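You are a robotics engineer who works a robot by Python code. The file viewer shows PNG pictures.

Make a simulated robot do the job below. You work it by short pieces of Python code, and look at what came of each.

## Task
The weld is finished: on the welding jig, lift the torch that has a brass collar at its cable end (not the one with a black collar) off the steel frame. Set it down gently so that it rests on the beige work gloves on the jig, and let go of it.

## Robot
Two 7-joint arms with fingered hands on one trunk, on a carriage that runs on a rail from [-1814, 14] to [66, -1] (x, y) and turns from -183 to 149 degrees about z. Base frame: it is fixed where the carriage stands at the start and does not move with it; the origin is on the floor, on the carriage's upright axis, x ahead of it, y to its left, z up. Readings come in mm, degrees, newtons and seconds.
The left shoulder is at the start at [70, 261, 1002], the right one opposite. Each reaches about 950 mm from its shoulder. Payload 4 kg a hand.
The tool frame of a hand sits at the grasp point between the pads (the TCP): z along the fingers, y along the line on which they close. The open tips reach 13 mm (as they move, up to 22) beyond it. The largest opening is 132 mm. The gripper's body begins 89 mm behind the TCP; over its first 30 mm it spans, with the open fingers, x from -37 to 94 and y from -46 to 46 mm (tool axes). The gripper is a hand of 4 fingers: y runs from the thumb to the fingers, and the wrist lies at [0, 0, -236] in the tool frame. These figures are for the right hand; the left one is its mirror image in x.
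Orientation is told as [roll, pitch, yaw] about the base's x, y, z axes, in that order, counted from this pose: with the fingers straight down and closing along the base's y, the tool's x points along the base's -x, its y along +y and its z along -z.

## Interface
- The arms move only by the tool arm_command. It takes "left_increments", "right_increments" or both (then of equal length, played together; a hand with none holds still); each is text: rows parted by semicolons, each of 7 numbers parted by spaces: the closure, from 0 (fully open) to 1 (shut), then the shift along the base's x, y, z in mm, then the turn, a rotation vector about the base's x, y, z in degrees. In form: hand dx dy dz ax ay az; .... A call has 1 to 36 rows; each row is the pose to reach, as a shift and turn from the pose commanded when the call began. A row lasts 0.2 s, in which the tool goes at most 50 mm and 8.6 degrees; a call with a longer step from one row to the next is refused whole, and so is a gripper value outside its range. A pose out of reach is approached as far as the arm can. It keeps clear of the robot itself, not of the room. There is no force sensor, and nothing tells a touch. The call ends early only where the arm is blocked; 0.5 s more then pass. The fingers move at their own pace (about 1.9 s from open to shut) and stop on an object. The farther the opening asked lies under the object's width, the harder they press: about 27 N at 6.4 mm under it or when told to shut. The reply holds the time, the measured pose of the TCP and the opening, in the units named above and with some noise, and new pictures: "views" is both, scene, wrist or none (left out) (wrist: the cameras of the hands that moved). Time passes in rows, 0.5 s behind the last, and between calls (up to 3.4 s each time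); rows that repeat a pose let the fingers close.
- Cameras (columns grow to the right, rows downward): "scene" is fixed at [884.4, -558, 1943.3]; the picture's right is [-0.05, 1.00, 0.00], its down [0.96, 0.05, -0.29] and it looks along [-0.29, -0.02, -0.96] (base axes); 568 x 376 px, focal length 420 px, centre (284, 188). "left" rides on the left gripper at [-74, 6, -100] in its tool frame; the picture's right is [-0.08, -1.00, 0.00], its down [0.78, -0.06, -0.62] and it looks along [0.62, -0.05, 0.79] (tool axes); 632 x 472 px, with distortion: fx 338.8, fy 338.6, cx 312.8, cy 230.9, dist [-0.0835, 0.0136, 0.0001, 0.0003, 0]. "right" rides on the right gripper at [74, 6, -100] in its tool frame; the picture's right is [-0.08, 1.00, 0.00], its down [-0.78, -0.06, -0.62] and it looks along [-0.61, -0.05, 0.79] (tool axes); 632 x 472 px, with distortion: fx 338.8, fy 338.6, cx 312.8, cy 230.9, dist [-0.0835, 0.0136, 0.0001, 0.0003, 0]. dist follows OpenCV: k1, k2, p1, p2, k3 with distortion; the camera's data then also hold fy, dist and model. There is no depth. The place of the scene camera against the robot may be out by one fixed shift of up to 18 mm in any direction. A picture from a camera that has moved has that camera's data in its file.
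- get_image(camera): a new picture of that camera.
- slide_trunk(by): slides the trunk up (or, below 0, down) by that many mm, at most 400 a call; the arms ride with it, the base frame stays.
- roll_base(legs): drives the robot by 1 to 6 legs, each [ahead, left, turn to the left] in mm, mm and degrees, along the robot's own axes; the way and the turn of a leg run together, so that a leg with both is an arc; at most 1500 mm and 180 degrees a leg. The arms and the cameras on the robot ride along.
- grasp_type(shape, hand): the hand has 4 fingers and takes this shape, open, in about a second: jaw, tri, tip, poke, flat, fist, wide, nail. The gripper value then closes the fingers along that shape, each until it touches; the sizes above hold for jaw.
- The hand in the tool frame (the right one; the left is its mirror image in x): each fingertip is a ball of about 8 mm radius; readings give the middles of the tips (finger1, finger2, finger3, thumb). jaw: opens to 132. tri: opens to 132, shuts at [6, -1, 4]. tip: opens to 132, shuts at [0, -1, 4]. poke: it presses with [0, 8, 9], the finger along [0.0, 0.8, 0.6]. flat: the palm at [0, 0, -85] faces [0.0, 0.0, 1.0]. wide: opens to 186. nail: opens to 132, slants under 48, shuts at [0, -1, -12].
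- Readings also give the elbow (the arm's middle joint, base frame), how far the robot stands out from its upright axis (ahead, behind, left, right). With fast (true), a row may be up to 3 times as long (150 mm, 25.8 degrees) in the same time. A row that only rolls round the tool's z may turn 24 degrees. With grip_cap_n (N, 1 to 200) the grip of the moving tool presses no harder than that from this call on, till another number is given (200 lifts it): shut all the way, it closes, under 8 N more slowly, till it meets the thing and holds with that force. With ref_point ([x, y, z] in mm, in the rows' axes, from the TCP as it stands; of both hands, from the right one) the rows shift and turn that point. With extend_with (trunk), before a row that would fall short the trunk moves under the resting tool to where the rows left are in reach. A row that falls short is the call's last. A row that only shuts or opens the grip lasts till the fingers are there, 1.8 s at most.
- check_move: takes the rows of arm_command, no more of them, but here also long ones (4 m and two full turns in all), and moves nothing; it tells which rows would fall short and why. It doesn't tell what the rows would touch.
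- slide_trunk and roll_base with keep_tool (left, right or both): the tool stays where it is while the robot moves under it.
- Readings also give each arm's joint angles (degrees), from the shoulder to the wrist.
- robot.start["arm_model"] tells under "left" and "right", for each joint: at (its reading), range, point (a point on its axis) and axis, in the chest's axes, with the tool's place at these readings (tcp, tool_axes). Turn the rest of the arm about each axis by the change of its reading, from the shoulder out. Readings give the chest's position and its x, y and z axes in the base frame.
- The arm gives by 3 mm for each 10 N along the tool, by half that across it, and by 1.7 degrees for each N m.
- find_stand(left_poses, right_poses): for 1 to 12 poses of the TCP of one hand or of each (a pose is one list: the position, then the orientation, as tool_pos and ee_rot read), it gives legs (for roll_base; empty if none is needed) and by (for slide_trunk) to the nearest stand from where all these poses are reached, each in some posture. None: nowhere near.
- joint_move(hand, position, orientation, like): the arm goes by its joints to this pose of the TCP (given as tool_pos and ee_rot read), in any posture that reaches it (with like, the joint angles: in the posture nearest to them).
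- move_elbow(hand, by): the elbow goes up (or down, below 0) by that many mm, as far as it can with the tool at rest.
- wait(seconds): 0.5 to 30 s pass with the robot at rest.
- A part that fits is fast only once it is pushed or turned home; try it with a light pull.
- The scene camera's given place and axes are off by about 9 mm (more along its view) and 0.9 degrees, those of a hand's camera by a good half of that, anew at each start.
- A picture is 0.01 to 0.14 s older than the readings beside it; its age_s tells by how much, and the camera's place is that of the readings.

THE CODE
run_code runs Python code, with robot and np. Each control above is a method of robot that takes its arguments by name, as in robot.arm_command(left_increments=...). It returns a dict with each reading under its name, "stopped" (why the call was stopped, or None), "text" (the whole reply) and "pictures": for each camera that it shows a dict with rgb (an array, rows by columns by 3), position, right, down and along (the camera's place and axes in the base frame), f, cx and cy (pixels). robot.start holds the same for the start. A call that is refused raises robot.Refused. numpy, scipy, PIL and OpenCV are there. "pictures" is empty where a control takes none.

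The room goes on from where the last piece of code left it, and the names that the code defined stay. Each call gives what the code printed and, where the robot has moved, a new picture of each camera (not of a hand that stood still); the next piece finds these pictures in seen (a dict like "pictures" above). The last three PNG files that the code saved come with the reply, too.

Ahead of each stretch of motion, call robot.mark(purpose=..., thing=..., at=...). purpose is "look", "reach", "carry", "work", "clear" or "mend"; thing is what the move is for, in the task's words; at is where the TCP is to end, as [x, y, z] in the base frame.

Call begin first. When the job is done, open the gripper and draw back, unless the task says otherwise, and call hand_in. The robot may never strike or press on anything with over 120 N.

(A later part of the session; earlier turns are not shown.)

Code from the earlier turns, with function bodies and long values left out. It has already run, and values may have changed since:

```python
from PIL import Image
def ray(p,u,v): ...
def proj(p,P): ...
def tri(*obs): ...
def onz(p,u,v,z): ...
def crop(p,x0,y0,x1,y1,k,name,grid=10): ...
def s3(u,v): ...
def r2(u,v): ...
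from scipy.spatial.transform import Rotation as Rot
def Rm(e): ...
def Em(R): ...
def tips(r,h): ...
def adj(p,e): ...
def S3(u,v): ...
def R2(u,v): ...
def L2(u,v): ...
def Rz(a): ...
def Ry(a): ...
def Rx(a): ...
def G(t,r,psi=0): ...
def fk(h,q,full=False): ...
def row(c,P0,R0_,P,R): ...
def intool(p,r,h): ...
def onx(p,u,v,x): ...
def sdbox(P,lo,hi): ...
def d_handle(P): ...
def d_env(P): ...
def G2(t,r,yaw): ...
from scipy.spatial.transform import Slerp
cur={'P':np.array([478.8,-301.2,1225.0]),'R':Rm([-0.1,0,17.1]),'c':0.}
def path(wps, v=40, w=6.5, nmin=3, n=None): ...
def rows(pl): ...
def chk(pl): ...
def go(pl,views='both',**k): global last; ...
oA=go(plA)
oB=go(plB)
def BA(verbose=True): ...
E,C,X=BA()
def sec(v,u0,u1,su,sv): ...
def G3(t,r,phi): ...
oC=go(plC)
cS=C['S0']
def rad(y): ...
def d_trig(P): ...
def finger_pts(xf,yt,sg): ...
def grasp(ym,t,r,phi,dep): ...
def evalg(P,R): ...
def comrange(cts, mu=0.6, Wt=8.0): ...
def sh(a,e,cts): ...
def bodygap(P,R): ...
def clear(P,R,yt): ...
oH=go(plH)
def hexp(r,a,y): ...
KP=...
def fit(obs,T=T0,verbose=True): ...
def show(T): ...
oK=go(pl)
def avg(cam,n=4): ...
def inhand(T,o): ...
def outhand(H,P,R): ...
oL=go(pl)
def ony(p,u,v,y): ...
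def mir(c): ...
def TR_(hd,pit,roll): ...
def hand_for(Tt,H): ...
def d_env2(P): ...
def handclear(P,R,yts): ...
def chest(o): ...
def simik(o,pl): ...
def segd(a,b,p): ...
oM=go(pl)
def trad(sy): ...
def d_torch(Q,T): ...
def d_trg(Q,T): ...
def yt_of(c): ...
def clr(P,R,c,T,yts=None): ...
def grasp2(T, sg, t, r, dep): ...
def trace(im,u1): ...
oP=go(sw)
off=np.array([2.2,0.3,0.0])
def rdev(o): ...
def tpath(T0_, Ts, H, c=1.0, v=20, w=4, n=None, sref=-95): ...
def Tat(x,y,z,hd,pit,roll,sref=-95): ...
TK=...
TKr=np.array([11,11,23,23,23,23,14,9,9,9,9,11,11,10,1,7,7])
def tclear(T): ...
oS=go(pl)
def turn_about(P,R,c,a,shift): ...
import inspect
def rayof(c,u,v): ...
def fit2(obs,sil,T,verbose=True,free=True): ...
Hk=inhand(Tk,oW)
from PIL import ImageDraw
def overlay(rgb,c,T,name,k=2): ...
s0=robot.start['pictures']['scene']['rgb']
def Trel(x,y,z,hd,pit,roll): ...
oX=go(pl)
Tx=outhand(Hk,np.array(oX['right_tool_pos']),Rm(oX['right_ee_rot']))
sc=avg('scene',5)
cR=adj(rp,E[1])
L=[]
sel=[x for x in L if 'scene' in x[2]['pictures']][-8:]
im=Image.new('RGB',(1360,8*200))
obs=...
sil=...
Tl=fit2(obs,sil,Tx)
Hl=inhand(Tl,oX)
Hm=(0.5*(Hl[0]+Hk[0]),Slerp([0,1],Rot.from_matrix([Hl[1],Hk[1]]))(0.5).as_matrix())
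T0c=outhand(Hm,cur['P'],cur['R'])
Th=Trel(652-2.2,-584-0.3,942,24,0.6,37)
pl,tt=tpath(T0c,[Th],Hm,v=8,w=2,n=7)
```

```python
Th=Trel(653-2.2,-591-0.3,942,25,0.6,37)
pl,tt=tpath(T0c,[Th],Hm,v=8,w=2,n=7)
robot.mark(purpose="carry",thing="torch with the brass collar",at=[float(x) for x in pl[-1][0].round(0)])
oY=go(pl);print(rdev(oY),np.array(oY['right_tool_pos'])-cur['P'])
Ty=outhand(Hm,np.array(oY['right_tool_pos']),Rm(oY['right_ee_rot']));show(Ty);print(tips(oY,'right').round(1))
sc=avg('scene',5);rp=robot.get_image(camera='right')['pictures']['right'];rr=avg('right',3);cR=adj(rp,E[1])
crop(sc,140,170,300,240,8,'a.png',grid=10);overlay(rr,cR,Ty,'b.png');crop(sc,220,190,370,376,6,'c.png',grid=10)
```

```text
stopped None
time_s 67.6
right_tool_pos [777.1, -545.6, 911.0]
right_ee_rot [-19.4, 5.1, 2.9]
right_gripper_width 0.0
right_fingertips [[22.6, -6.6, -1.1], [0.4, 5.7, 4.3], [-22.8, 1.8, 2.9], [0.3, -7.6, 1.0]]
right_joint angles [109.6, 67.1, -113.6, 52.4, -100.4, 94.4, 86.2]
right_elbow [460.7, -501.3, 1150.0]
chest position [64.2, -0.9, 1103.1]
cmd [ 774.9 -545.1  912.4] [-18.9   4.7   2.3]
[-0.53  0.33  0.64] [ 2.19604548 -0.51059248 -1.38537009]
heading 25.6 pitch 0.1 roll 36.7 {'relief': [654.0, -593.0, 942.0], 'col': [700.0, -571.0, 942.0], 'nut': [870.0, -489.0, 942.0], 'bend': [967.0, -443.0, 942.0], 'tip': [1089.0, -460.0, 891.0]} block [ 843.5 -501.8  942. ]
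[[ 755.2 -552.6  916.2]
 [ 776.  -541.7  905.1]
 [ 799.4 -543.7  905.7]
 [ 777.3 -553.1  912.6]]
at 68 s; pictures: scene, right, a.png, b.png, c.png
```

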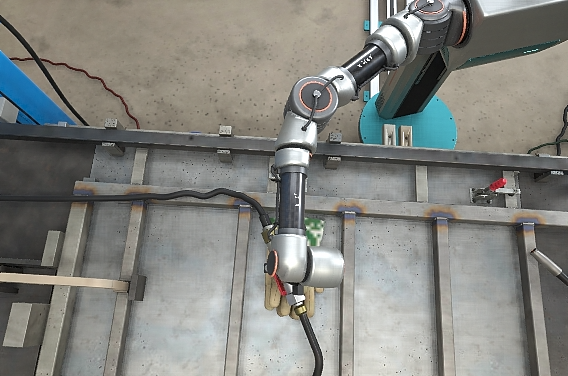

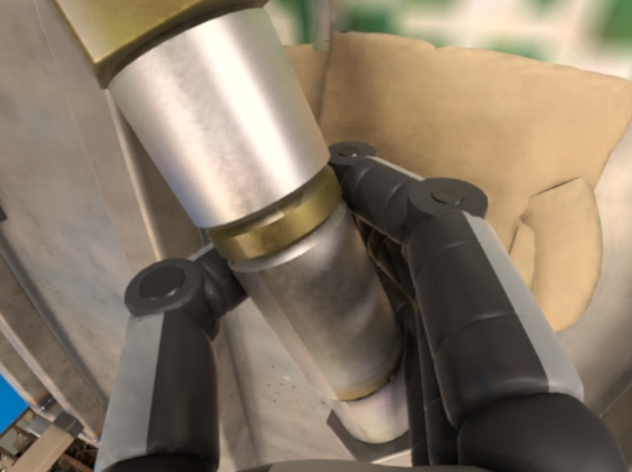

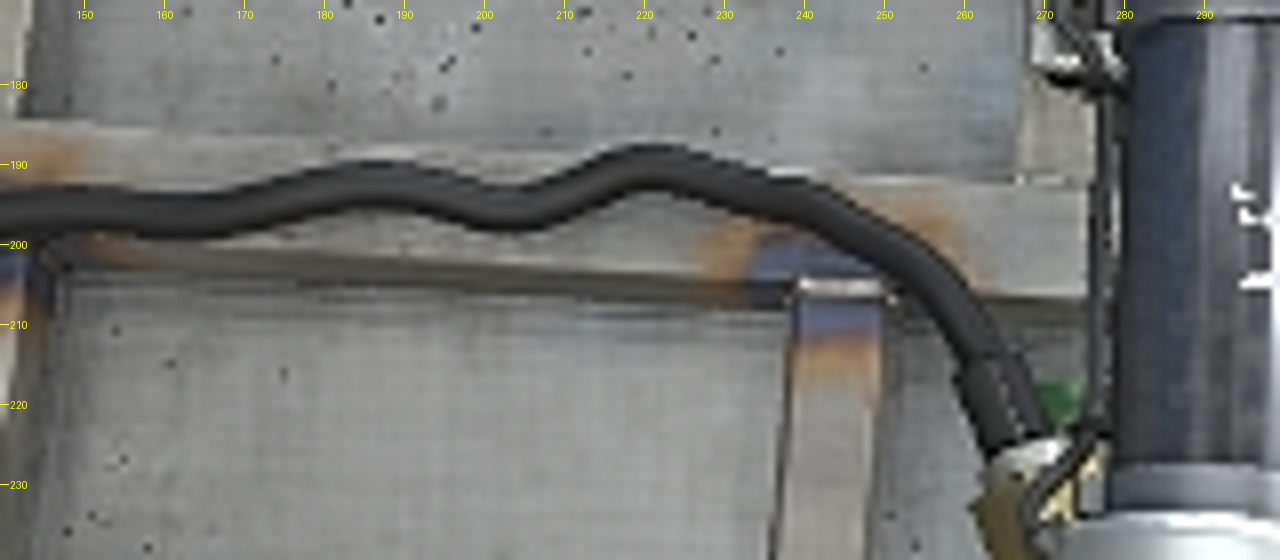

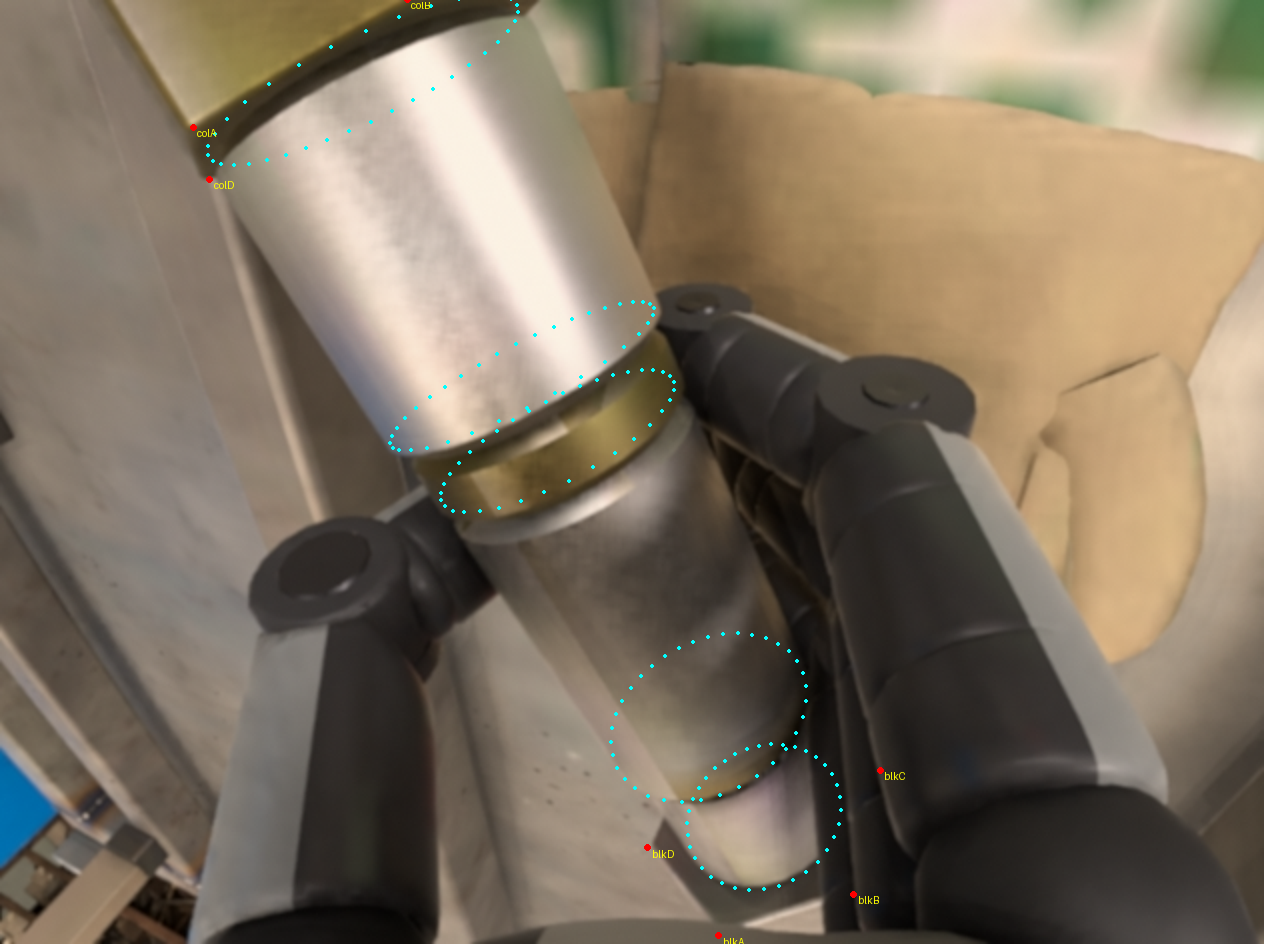

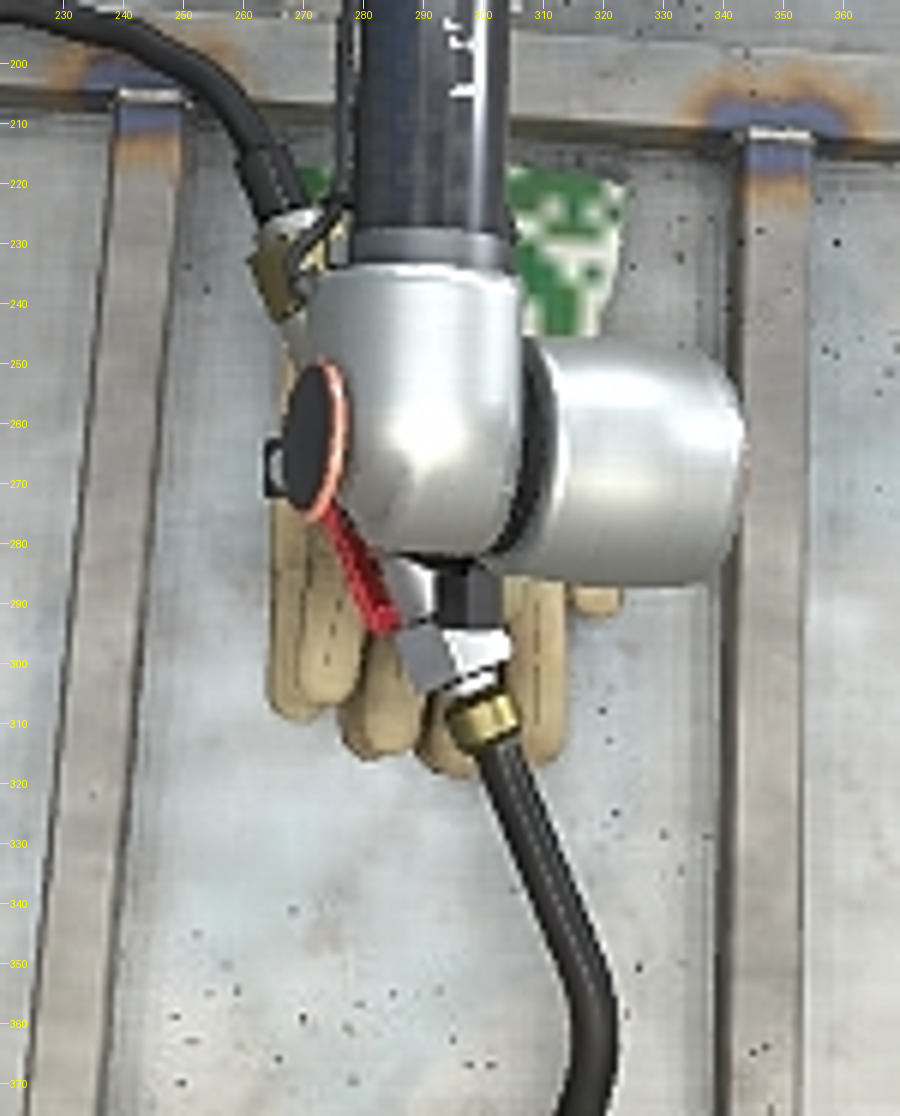

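```python
sc12=avg('scene',14)
def gam(a,g=0.5,lo=0.05,hi=0.6): return (255*np.clip((a/255.-lo)/(hi-lo),0,1)**g).astype(np.uint8)
crop(gam(sc12),0,0,200,376,3,'a.png',grid=20)
crop(gam(sc12,0.8,0.08,0.42),0,170,120,230,11,'b.png',grid=10)
g=sc12.astype(float).mean(2)
for u in [2,10,20,30,40,50,60,70,95,105,115,125]:
    print(u,g[188:210,max(u-2,0):u+3].mean(1).round(0).astype(int).tolist())
im=Image.new('RGB',(632*2,472*2))
for i,o in enumerate([oA,oB,oP,oX]): im.paste(Image.fromarray(o['pictures']['right']['rgb']),((i%2)*632,(i//2)*472))
im.save('c.png')
```

```text
2 [58, 57, 59, 57, 55, 52, 46, 53, 43, 45, 44, 38, 28, 59, 55, 56, 56, 57, 55, 56, 58, 57]
10 [60, 58, 57, 56, 57, 53, 50, 60, 43, 45, 46, 40, 31, 55, 51, 52, 52, 52, 54, 57, 59, 57]
20 [62, 61, 60, 59, 58, 57, 56, 60, 42, 45, 47, 40, 33, 44, 55, 53, 53, 53, 54, 58, 59, 60]
30 [67, 66, 64, 62, 60, 59, 58, 62, 46, 44, 46, 42, 32, 47, 61, 58, 59, 59, 59, 63, 65, 66]
40 [65, 63, 61, 59, 56, 54, 52, 56, 48, 44, 47, 43, 34, 39, 60, 56, 57, 59, 58, 63, 63, 63]
50 [66, 65, 66, 63, 57, 55, 52, 56, 48, 45, 48, 45, 36, 37, 66, 61, 62, 63, 64, 67, 69, 70]
60 [63, 63, 63, 61, 58, 55, 54, 55, 49, 46, 51, 46, 36, 36, 66, 61, 62, 62, 63, 66, 67, 68]
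70 [58, 57, 57, 54, 52, 51, 50, 55, 52, 49, 54, 49, 37, 40, 53, 56, 64, 65, 69, 78, 81, 91]
95 [113, 113, 99, 97, 96, 84, 89, 64, 51, 56, 62, 48, 32, 50, 62, 61, 60, 66, 71, 70, 71, 72]
105 [132, 134, 127, 125, 125, 115, 128, 67, 48, 55, 62, 46, 27, 59, 100, 90, 93, 92, 94, 104, 104, 105]
115 [136, 132, 121, 120, 127, 123, 132, 53, 51, 57, 62, 42, 24, 80, 94, 91, 98, 95, 93, 104, 104, 109]
125 [133, 128, 117, 118, 110, 96, 95, 41, 54, 59, 57, 39, 24, 74, 96, 59, 92, 89, 82, 102, 96, 102]
at 68 s; pictures: a.png, b.png, c.png
```

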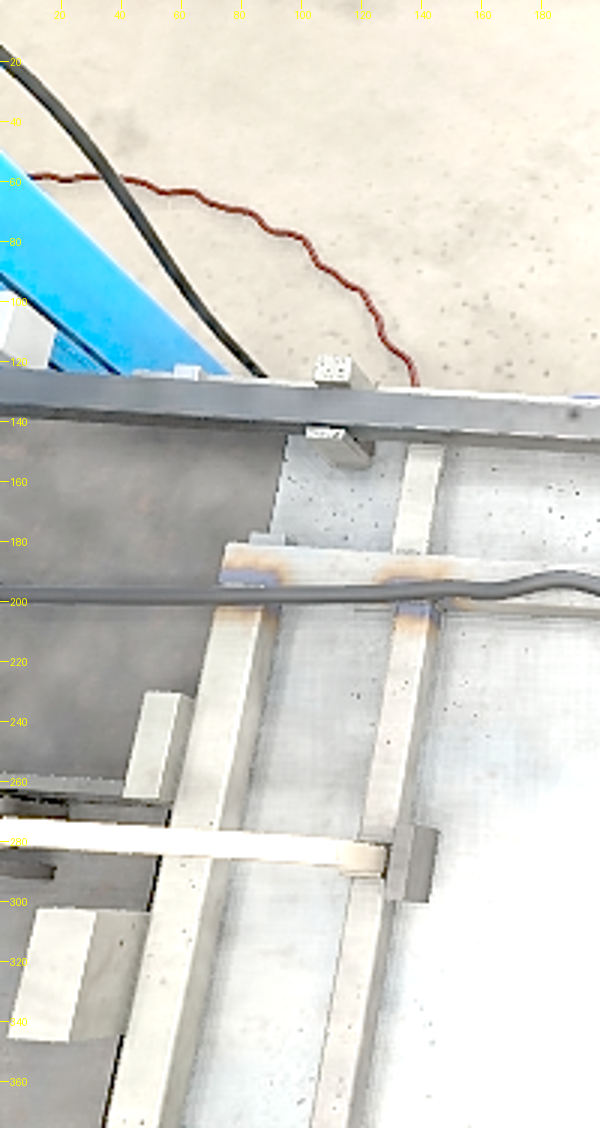

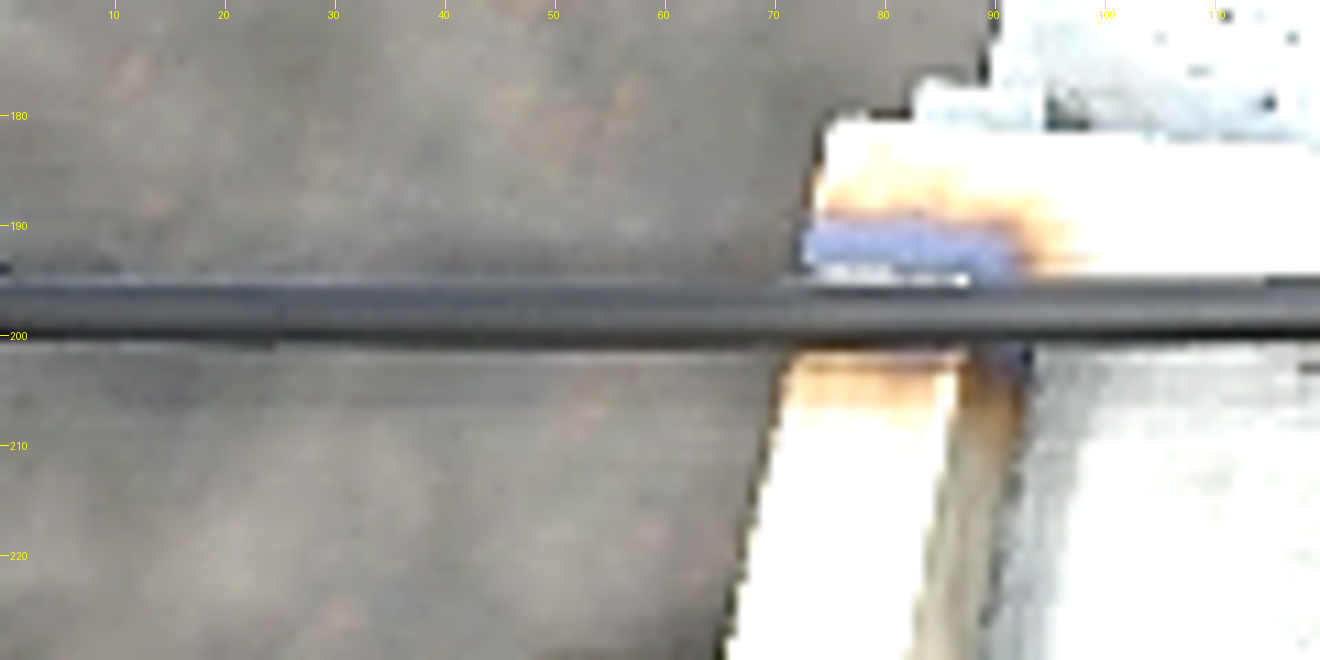

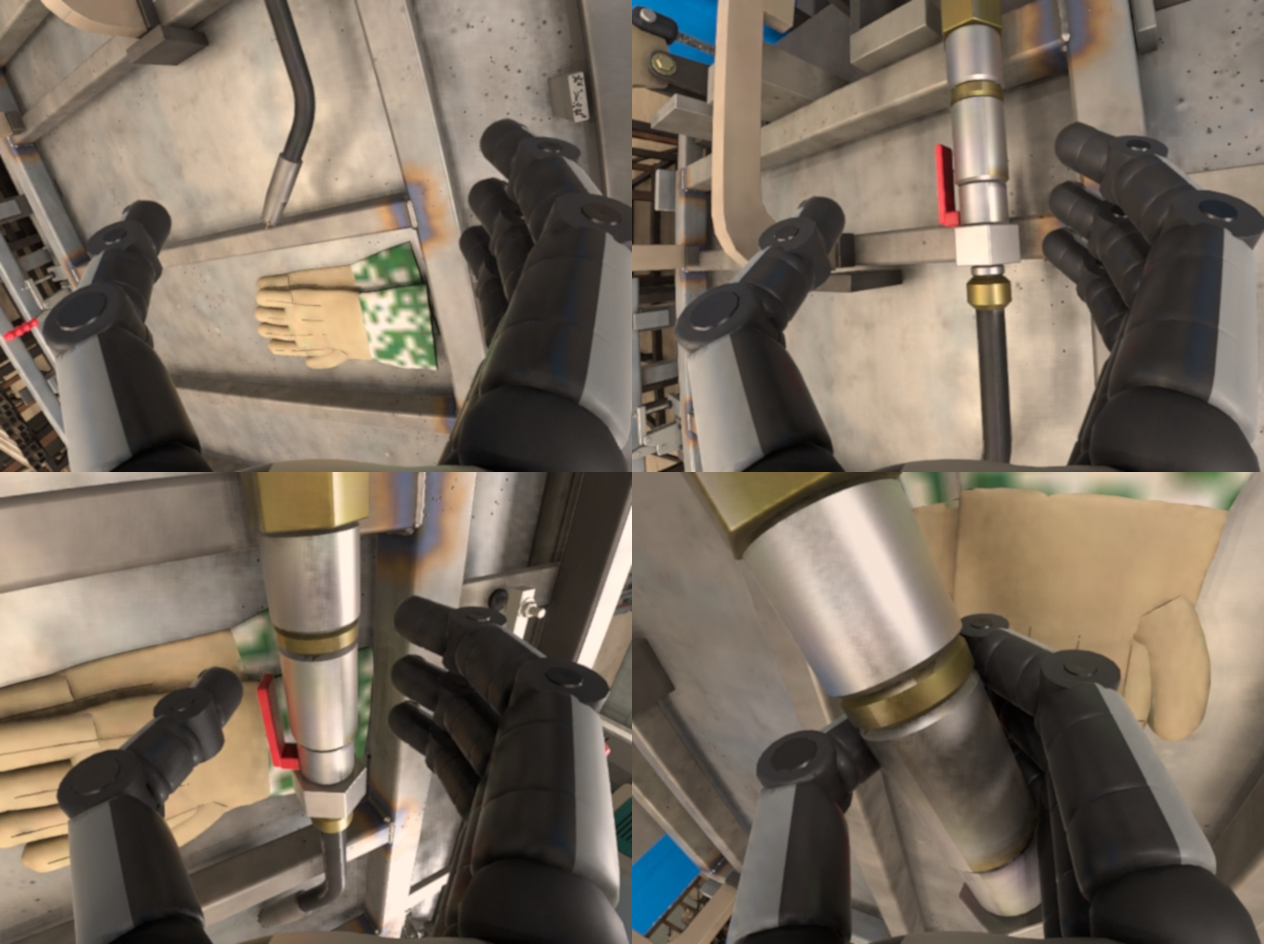

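```python
R1=Rm([-10.5,1.5,2.3]);ax=np.array([0,0,-30.])
P1=cur['P']+cur['R']@ax-R1@ax;P1[2]=912.3
print(P1,handclear(P1+off+[0,0,-1],R1,[18,18,18,18]))
pl=[]
for i,f in enumerate([0.15,0.38,0.62,0.85,1.0]):
    R=Slerp([0,1],Rot.from_matrix([cur['R'],R1]))(f).as_matrix();pl.append((cur['P']+(P1-cur['P'])*f,R,1-0.03*(i+1)))
robot.mark(purpose="carry",thing="torch with the brass collar",at=[float(x) for x in P1.round(0)])
oZ=go(pl);print(rdev(oZ),np.array(oZ['right_tool_pos'])-cur['P']);print(tips(oZ,'right').round(1))
sc=avg('scene',5);rp=robot.get_image(camera='right')['pictures']['right'];rr=avg('right',3);cR=adj(rp,E[1])
crop(sc,140,170,300,240,8,'a.png',grid=10);crop(rr,0,0,632,472,2,'b.png',grid=20);crop(sc,220,190,370,376,6,'c.png',grid=10)
```

```text
[ 776.30938991 -540.78526881  912.3       ] ([2, 2, 1, 11], 95)
stopped None
time_s 69.1
right_tool_pos [777.3, -539.8, 912.3]
right_ee_rot [-10.5, 1.6, 2.6]
right_gripper_width 30.0
right_fingertips [[22.9, 15.6, 5.7], [-0.3, 16.5, 5.6], [-23.1, 23.0, 3.6], [0.2, -29.4, 3.8]]
right_joint angles [108.5, 69.9, -110.2, 50.7, -94.0, 92.2, 83.6]
right_elbow [452.3, -511.8, 1139.5]
chest position [63.5, -1.4, 1104.2]
cmd [ 776.3 -540.8  912.3] [-10.5   1.5   2.3]
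[-0.   0.1  0.3] [0.99061009 0.98526881 0.        ]
[[ 753.5 -526.6  904.5]
 [ 776.7 -524.6  903.8]
 [ 799.2 -516.8  903.9]
 [ 778.5 -569.4  913.9]]
at 70 s; pictures: scene, right, a.png, b.png, c.png
```

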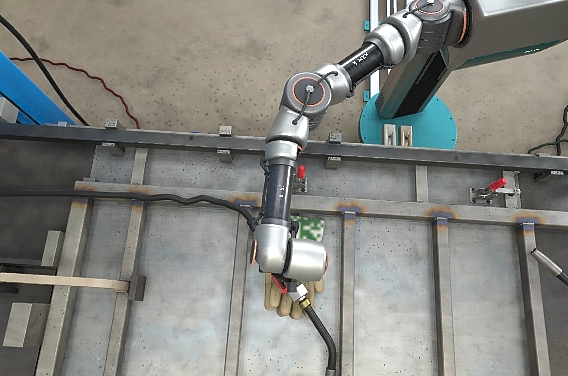

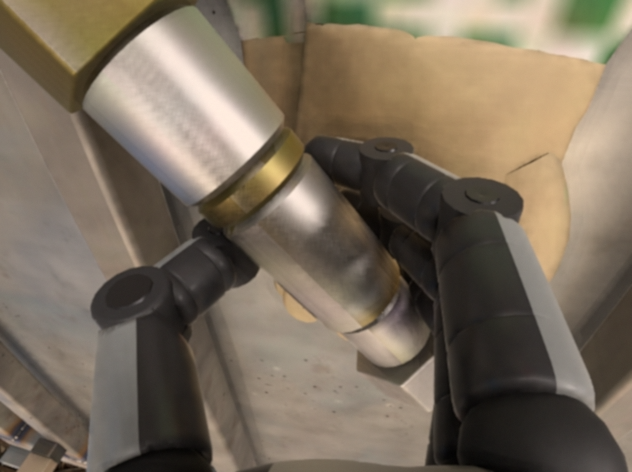

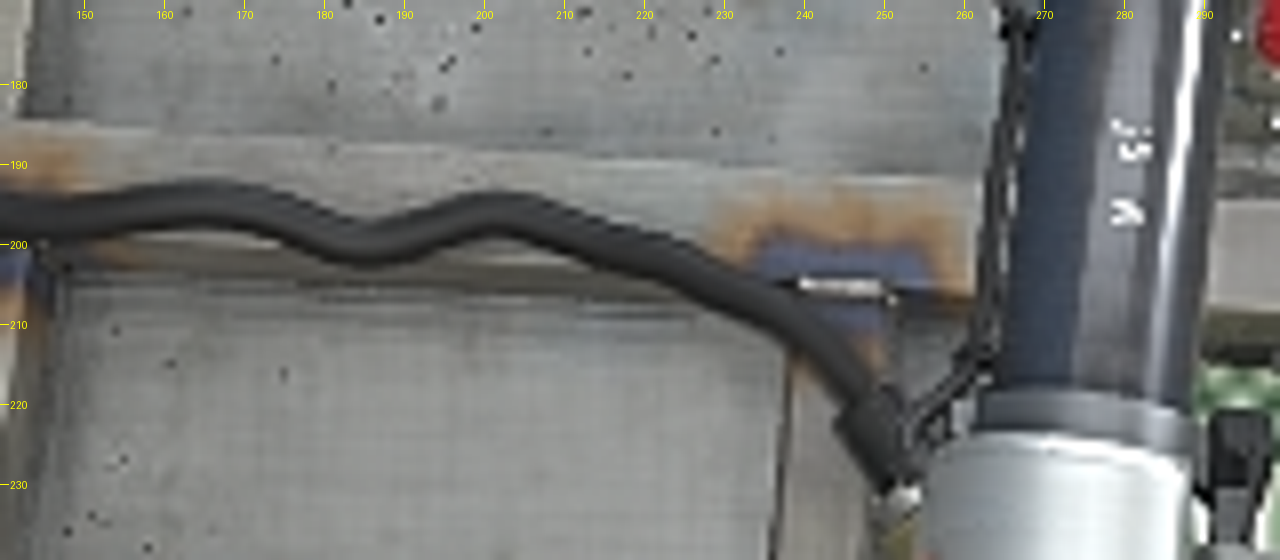

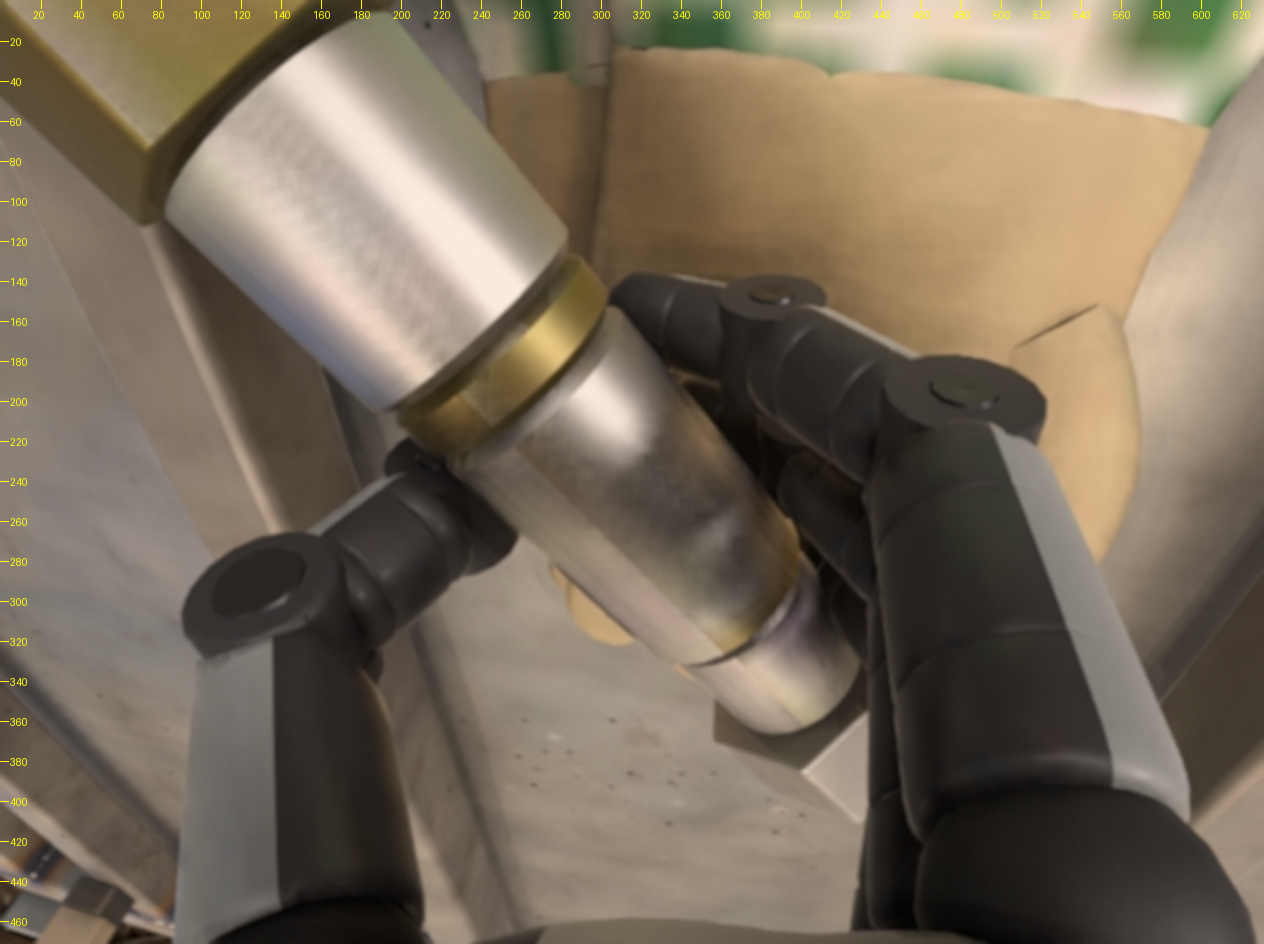

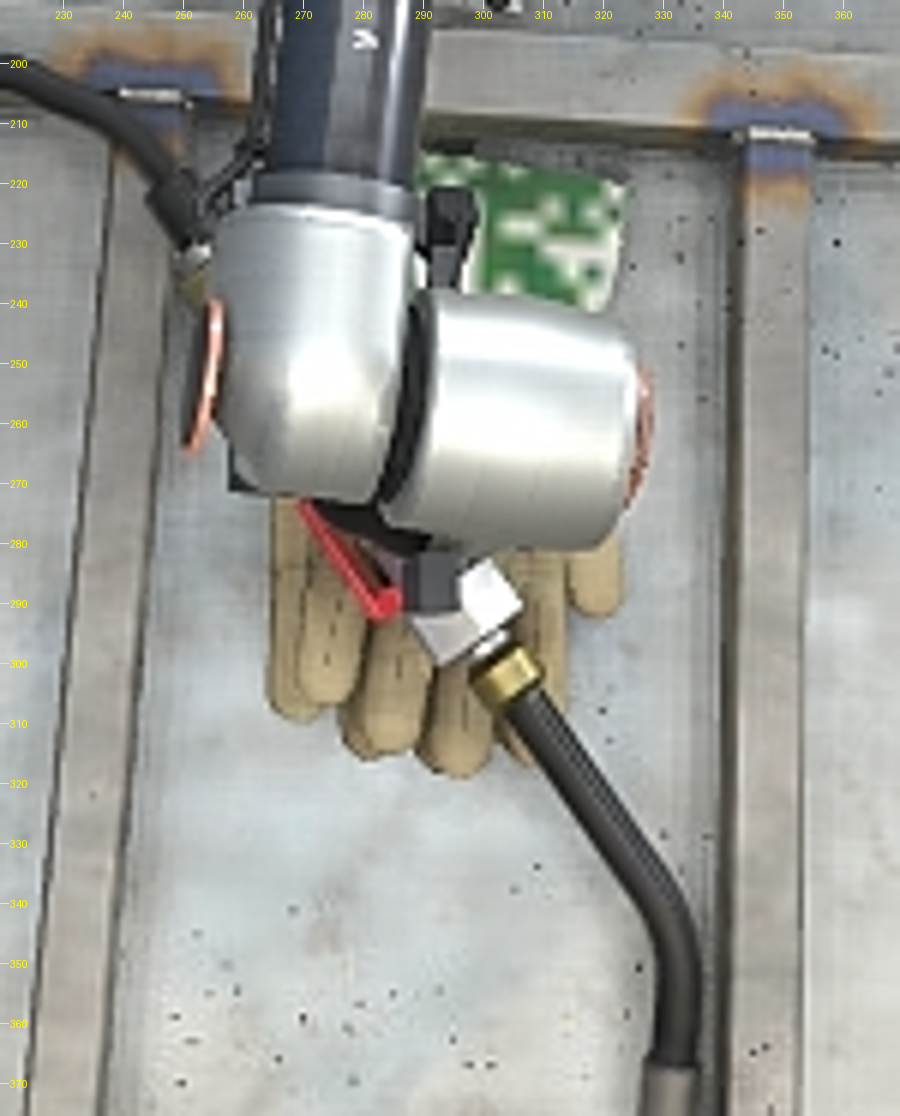

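```python
obs=[('relief',cS,247,220.3,1.0),('nut',cS,303.6,302,.6),('nozb',cS,331.3,366.5,1),('colA',cR,75,73,3),('colD',cR,72,111,3),('blkD',cR,356,369,3),('blkA',cR,401,385,3)]
sil=[(cR,86,111,19),(cR,187,201,19),(cR,199,9,19),(cR,281,113,19),(cR,262,269,17.5),(cR,330,326,17.5),(cR,314,160,17.5),(cR,385,251,17.5)]
Tz=fit2(obs,sil,Tat(775,-548,930,38,0,25,sref=-85))
Hz=inhand(Tz,oZ)
for s in [-120,-90,-60]: print(s,(Hz[0]+Hz[1]@[0,s,0]).round(1))
print(tclear(Tz));print(np.c_[TK,TKr,d_env2(TK@Tz[1].T+Tz[0])-TKr].round(0))
overlay(rr,cR,Tz,'a.png')
crop(gam(sc,0.8,0.08,0.6),0,170,260,240,5,'b.png',grid=10)
```

```text
res [ 1.4 -1.5  0.3  0.1 -0.   1.3 -0.2 -0.1  0.1  0.2 -0.1 -0.1 -0.1 -0.2
  1.1 -1.2  1.9 -0.2  1.8 -1.4  0.3 -2.1 -1.6 -0.1]
heading 37.0 pitch -1.8 roll 28.2 {'relief': [664.0, -623.0, 931.0], 'col': [704.0, -592.0, 929.0], 'nut': [855.0, -478.0, 924.0], 'bend': [941.0, -414.0, 920.0], 'tip': [1067.0, -413.0, 877.0]} block [ 831.6 -496.1  924.4]
-120 [ 33.7 -22.3 -10.7]
-90 [  8.9  -5.6 -13.5]
-60 [-15.9  11.1 -16.4]
(-3, 13)
[[   0. -220.    0.   11.    5.]
 [   0. -195.    0.   11.   13.]
 [   0. -183.    0.   23.    7.]
 [   0. -158.    0.   23.   20.]
 [   0.  -22.    0.   23.    9.]
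 [   0.   -2.    0.   23.    8.]
 [   0.   18.    0.   14.   17.]
 [   0.   60.    0.    9.   20.]
 [   0.  100.    0.    9.   33.]
 [   0.  130.    0.    9.   15.]
 [  15.  155.    0.    9.   10.]
 [  34.  175.    0.   11.   10.]
 [  60.  201.    0.   11.    8.]
 [  86.  228.    0.   10.   -3.]
 [  91.  235.    0.    1.    3.]
 [  28.  -80.    0.    7.   14.]
 [  28.  -30.    0.    7.   12.]]
at 70 s; pictures: a.png, b.png
```

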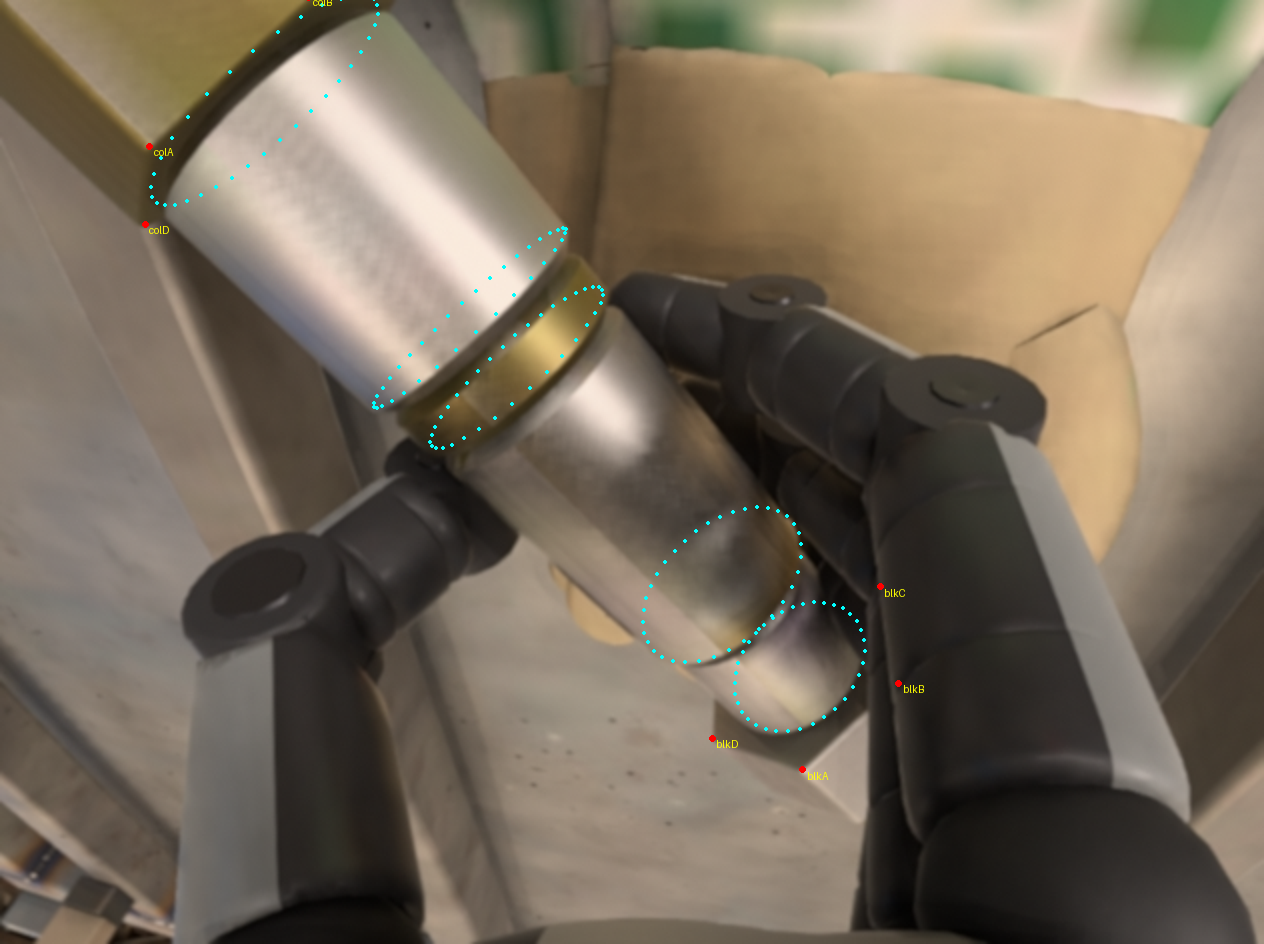

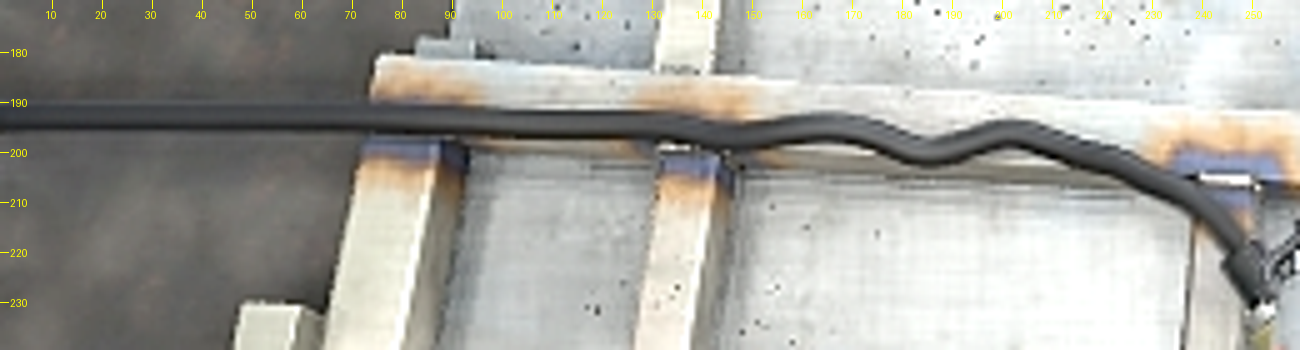

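```python
im=Image.new('RGB',(1136,1504))
im.paste(Image.fromarray(s0).resize((1136,752),Image.BICUBIC),(0,0));im.paste(Image.fromarray(sc).resize((1136,752),Image.BICUBIC),(0,752));im.save('a.png')
im=Image.new('RGB',(632*2,472*3))
for i,o in enumerate([oC,oH,oK,oL,oM,oS]): im.paste(Image.fromarray(o['pictures']['right']['rgb']),((i%2)*632,(i//2)*472))
im.save('b.png')
print(list(robot.start['pictures']))
im=Image.new('RGB',(632*2,472))
for i,k in enumerate(['left','right']):
    if k in robot.start['pictures']: im.paste(Image.fromarray(robot.start['pictures'][k]['rgb']),(i*632,0))
im.save('c.png')
```

```text
['scene', 'right', 'left']
at 70 s; pictures: a.png, b.png, c.png
```

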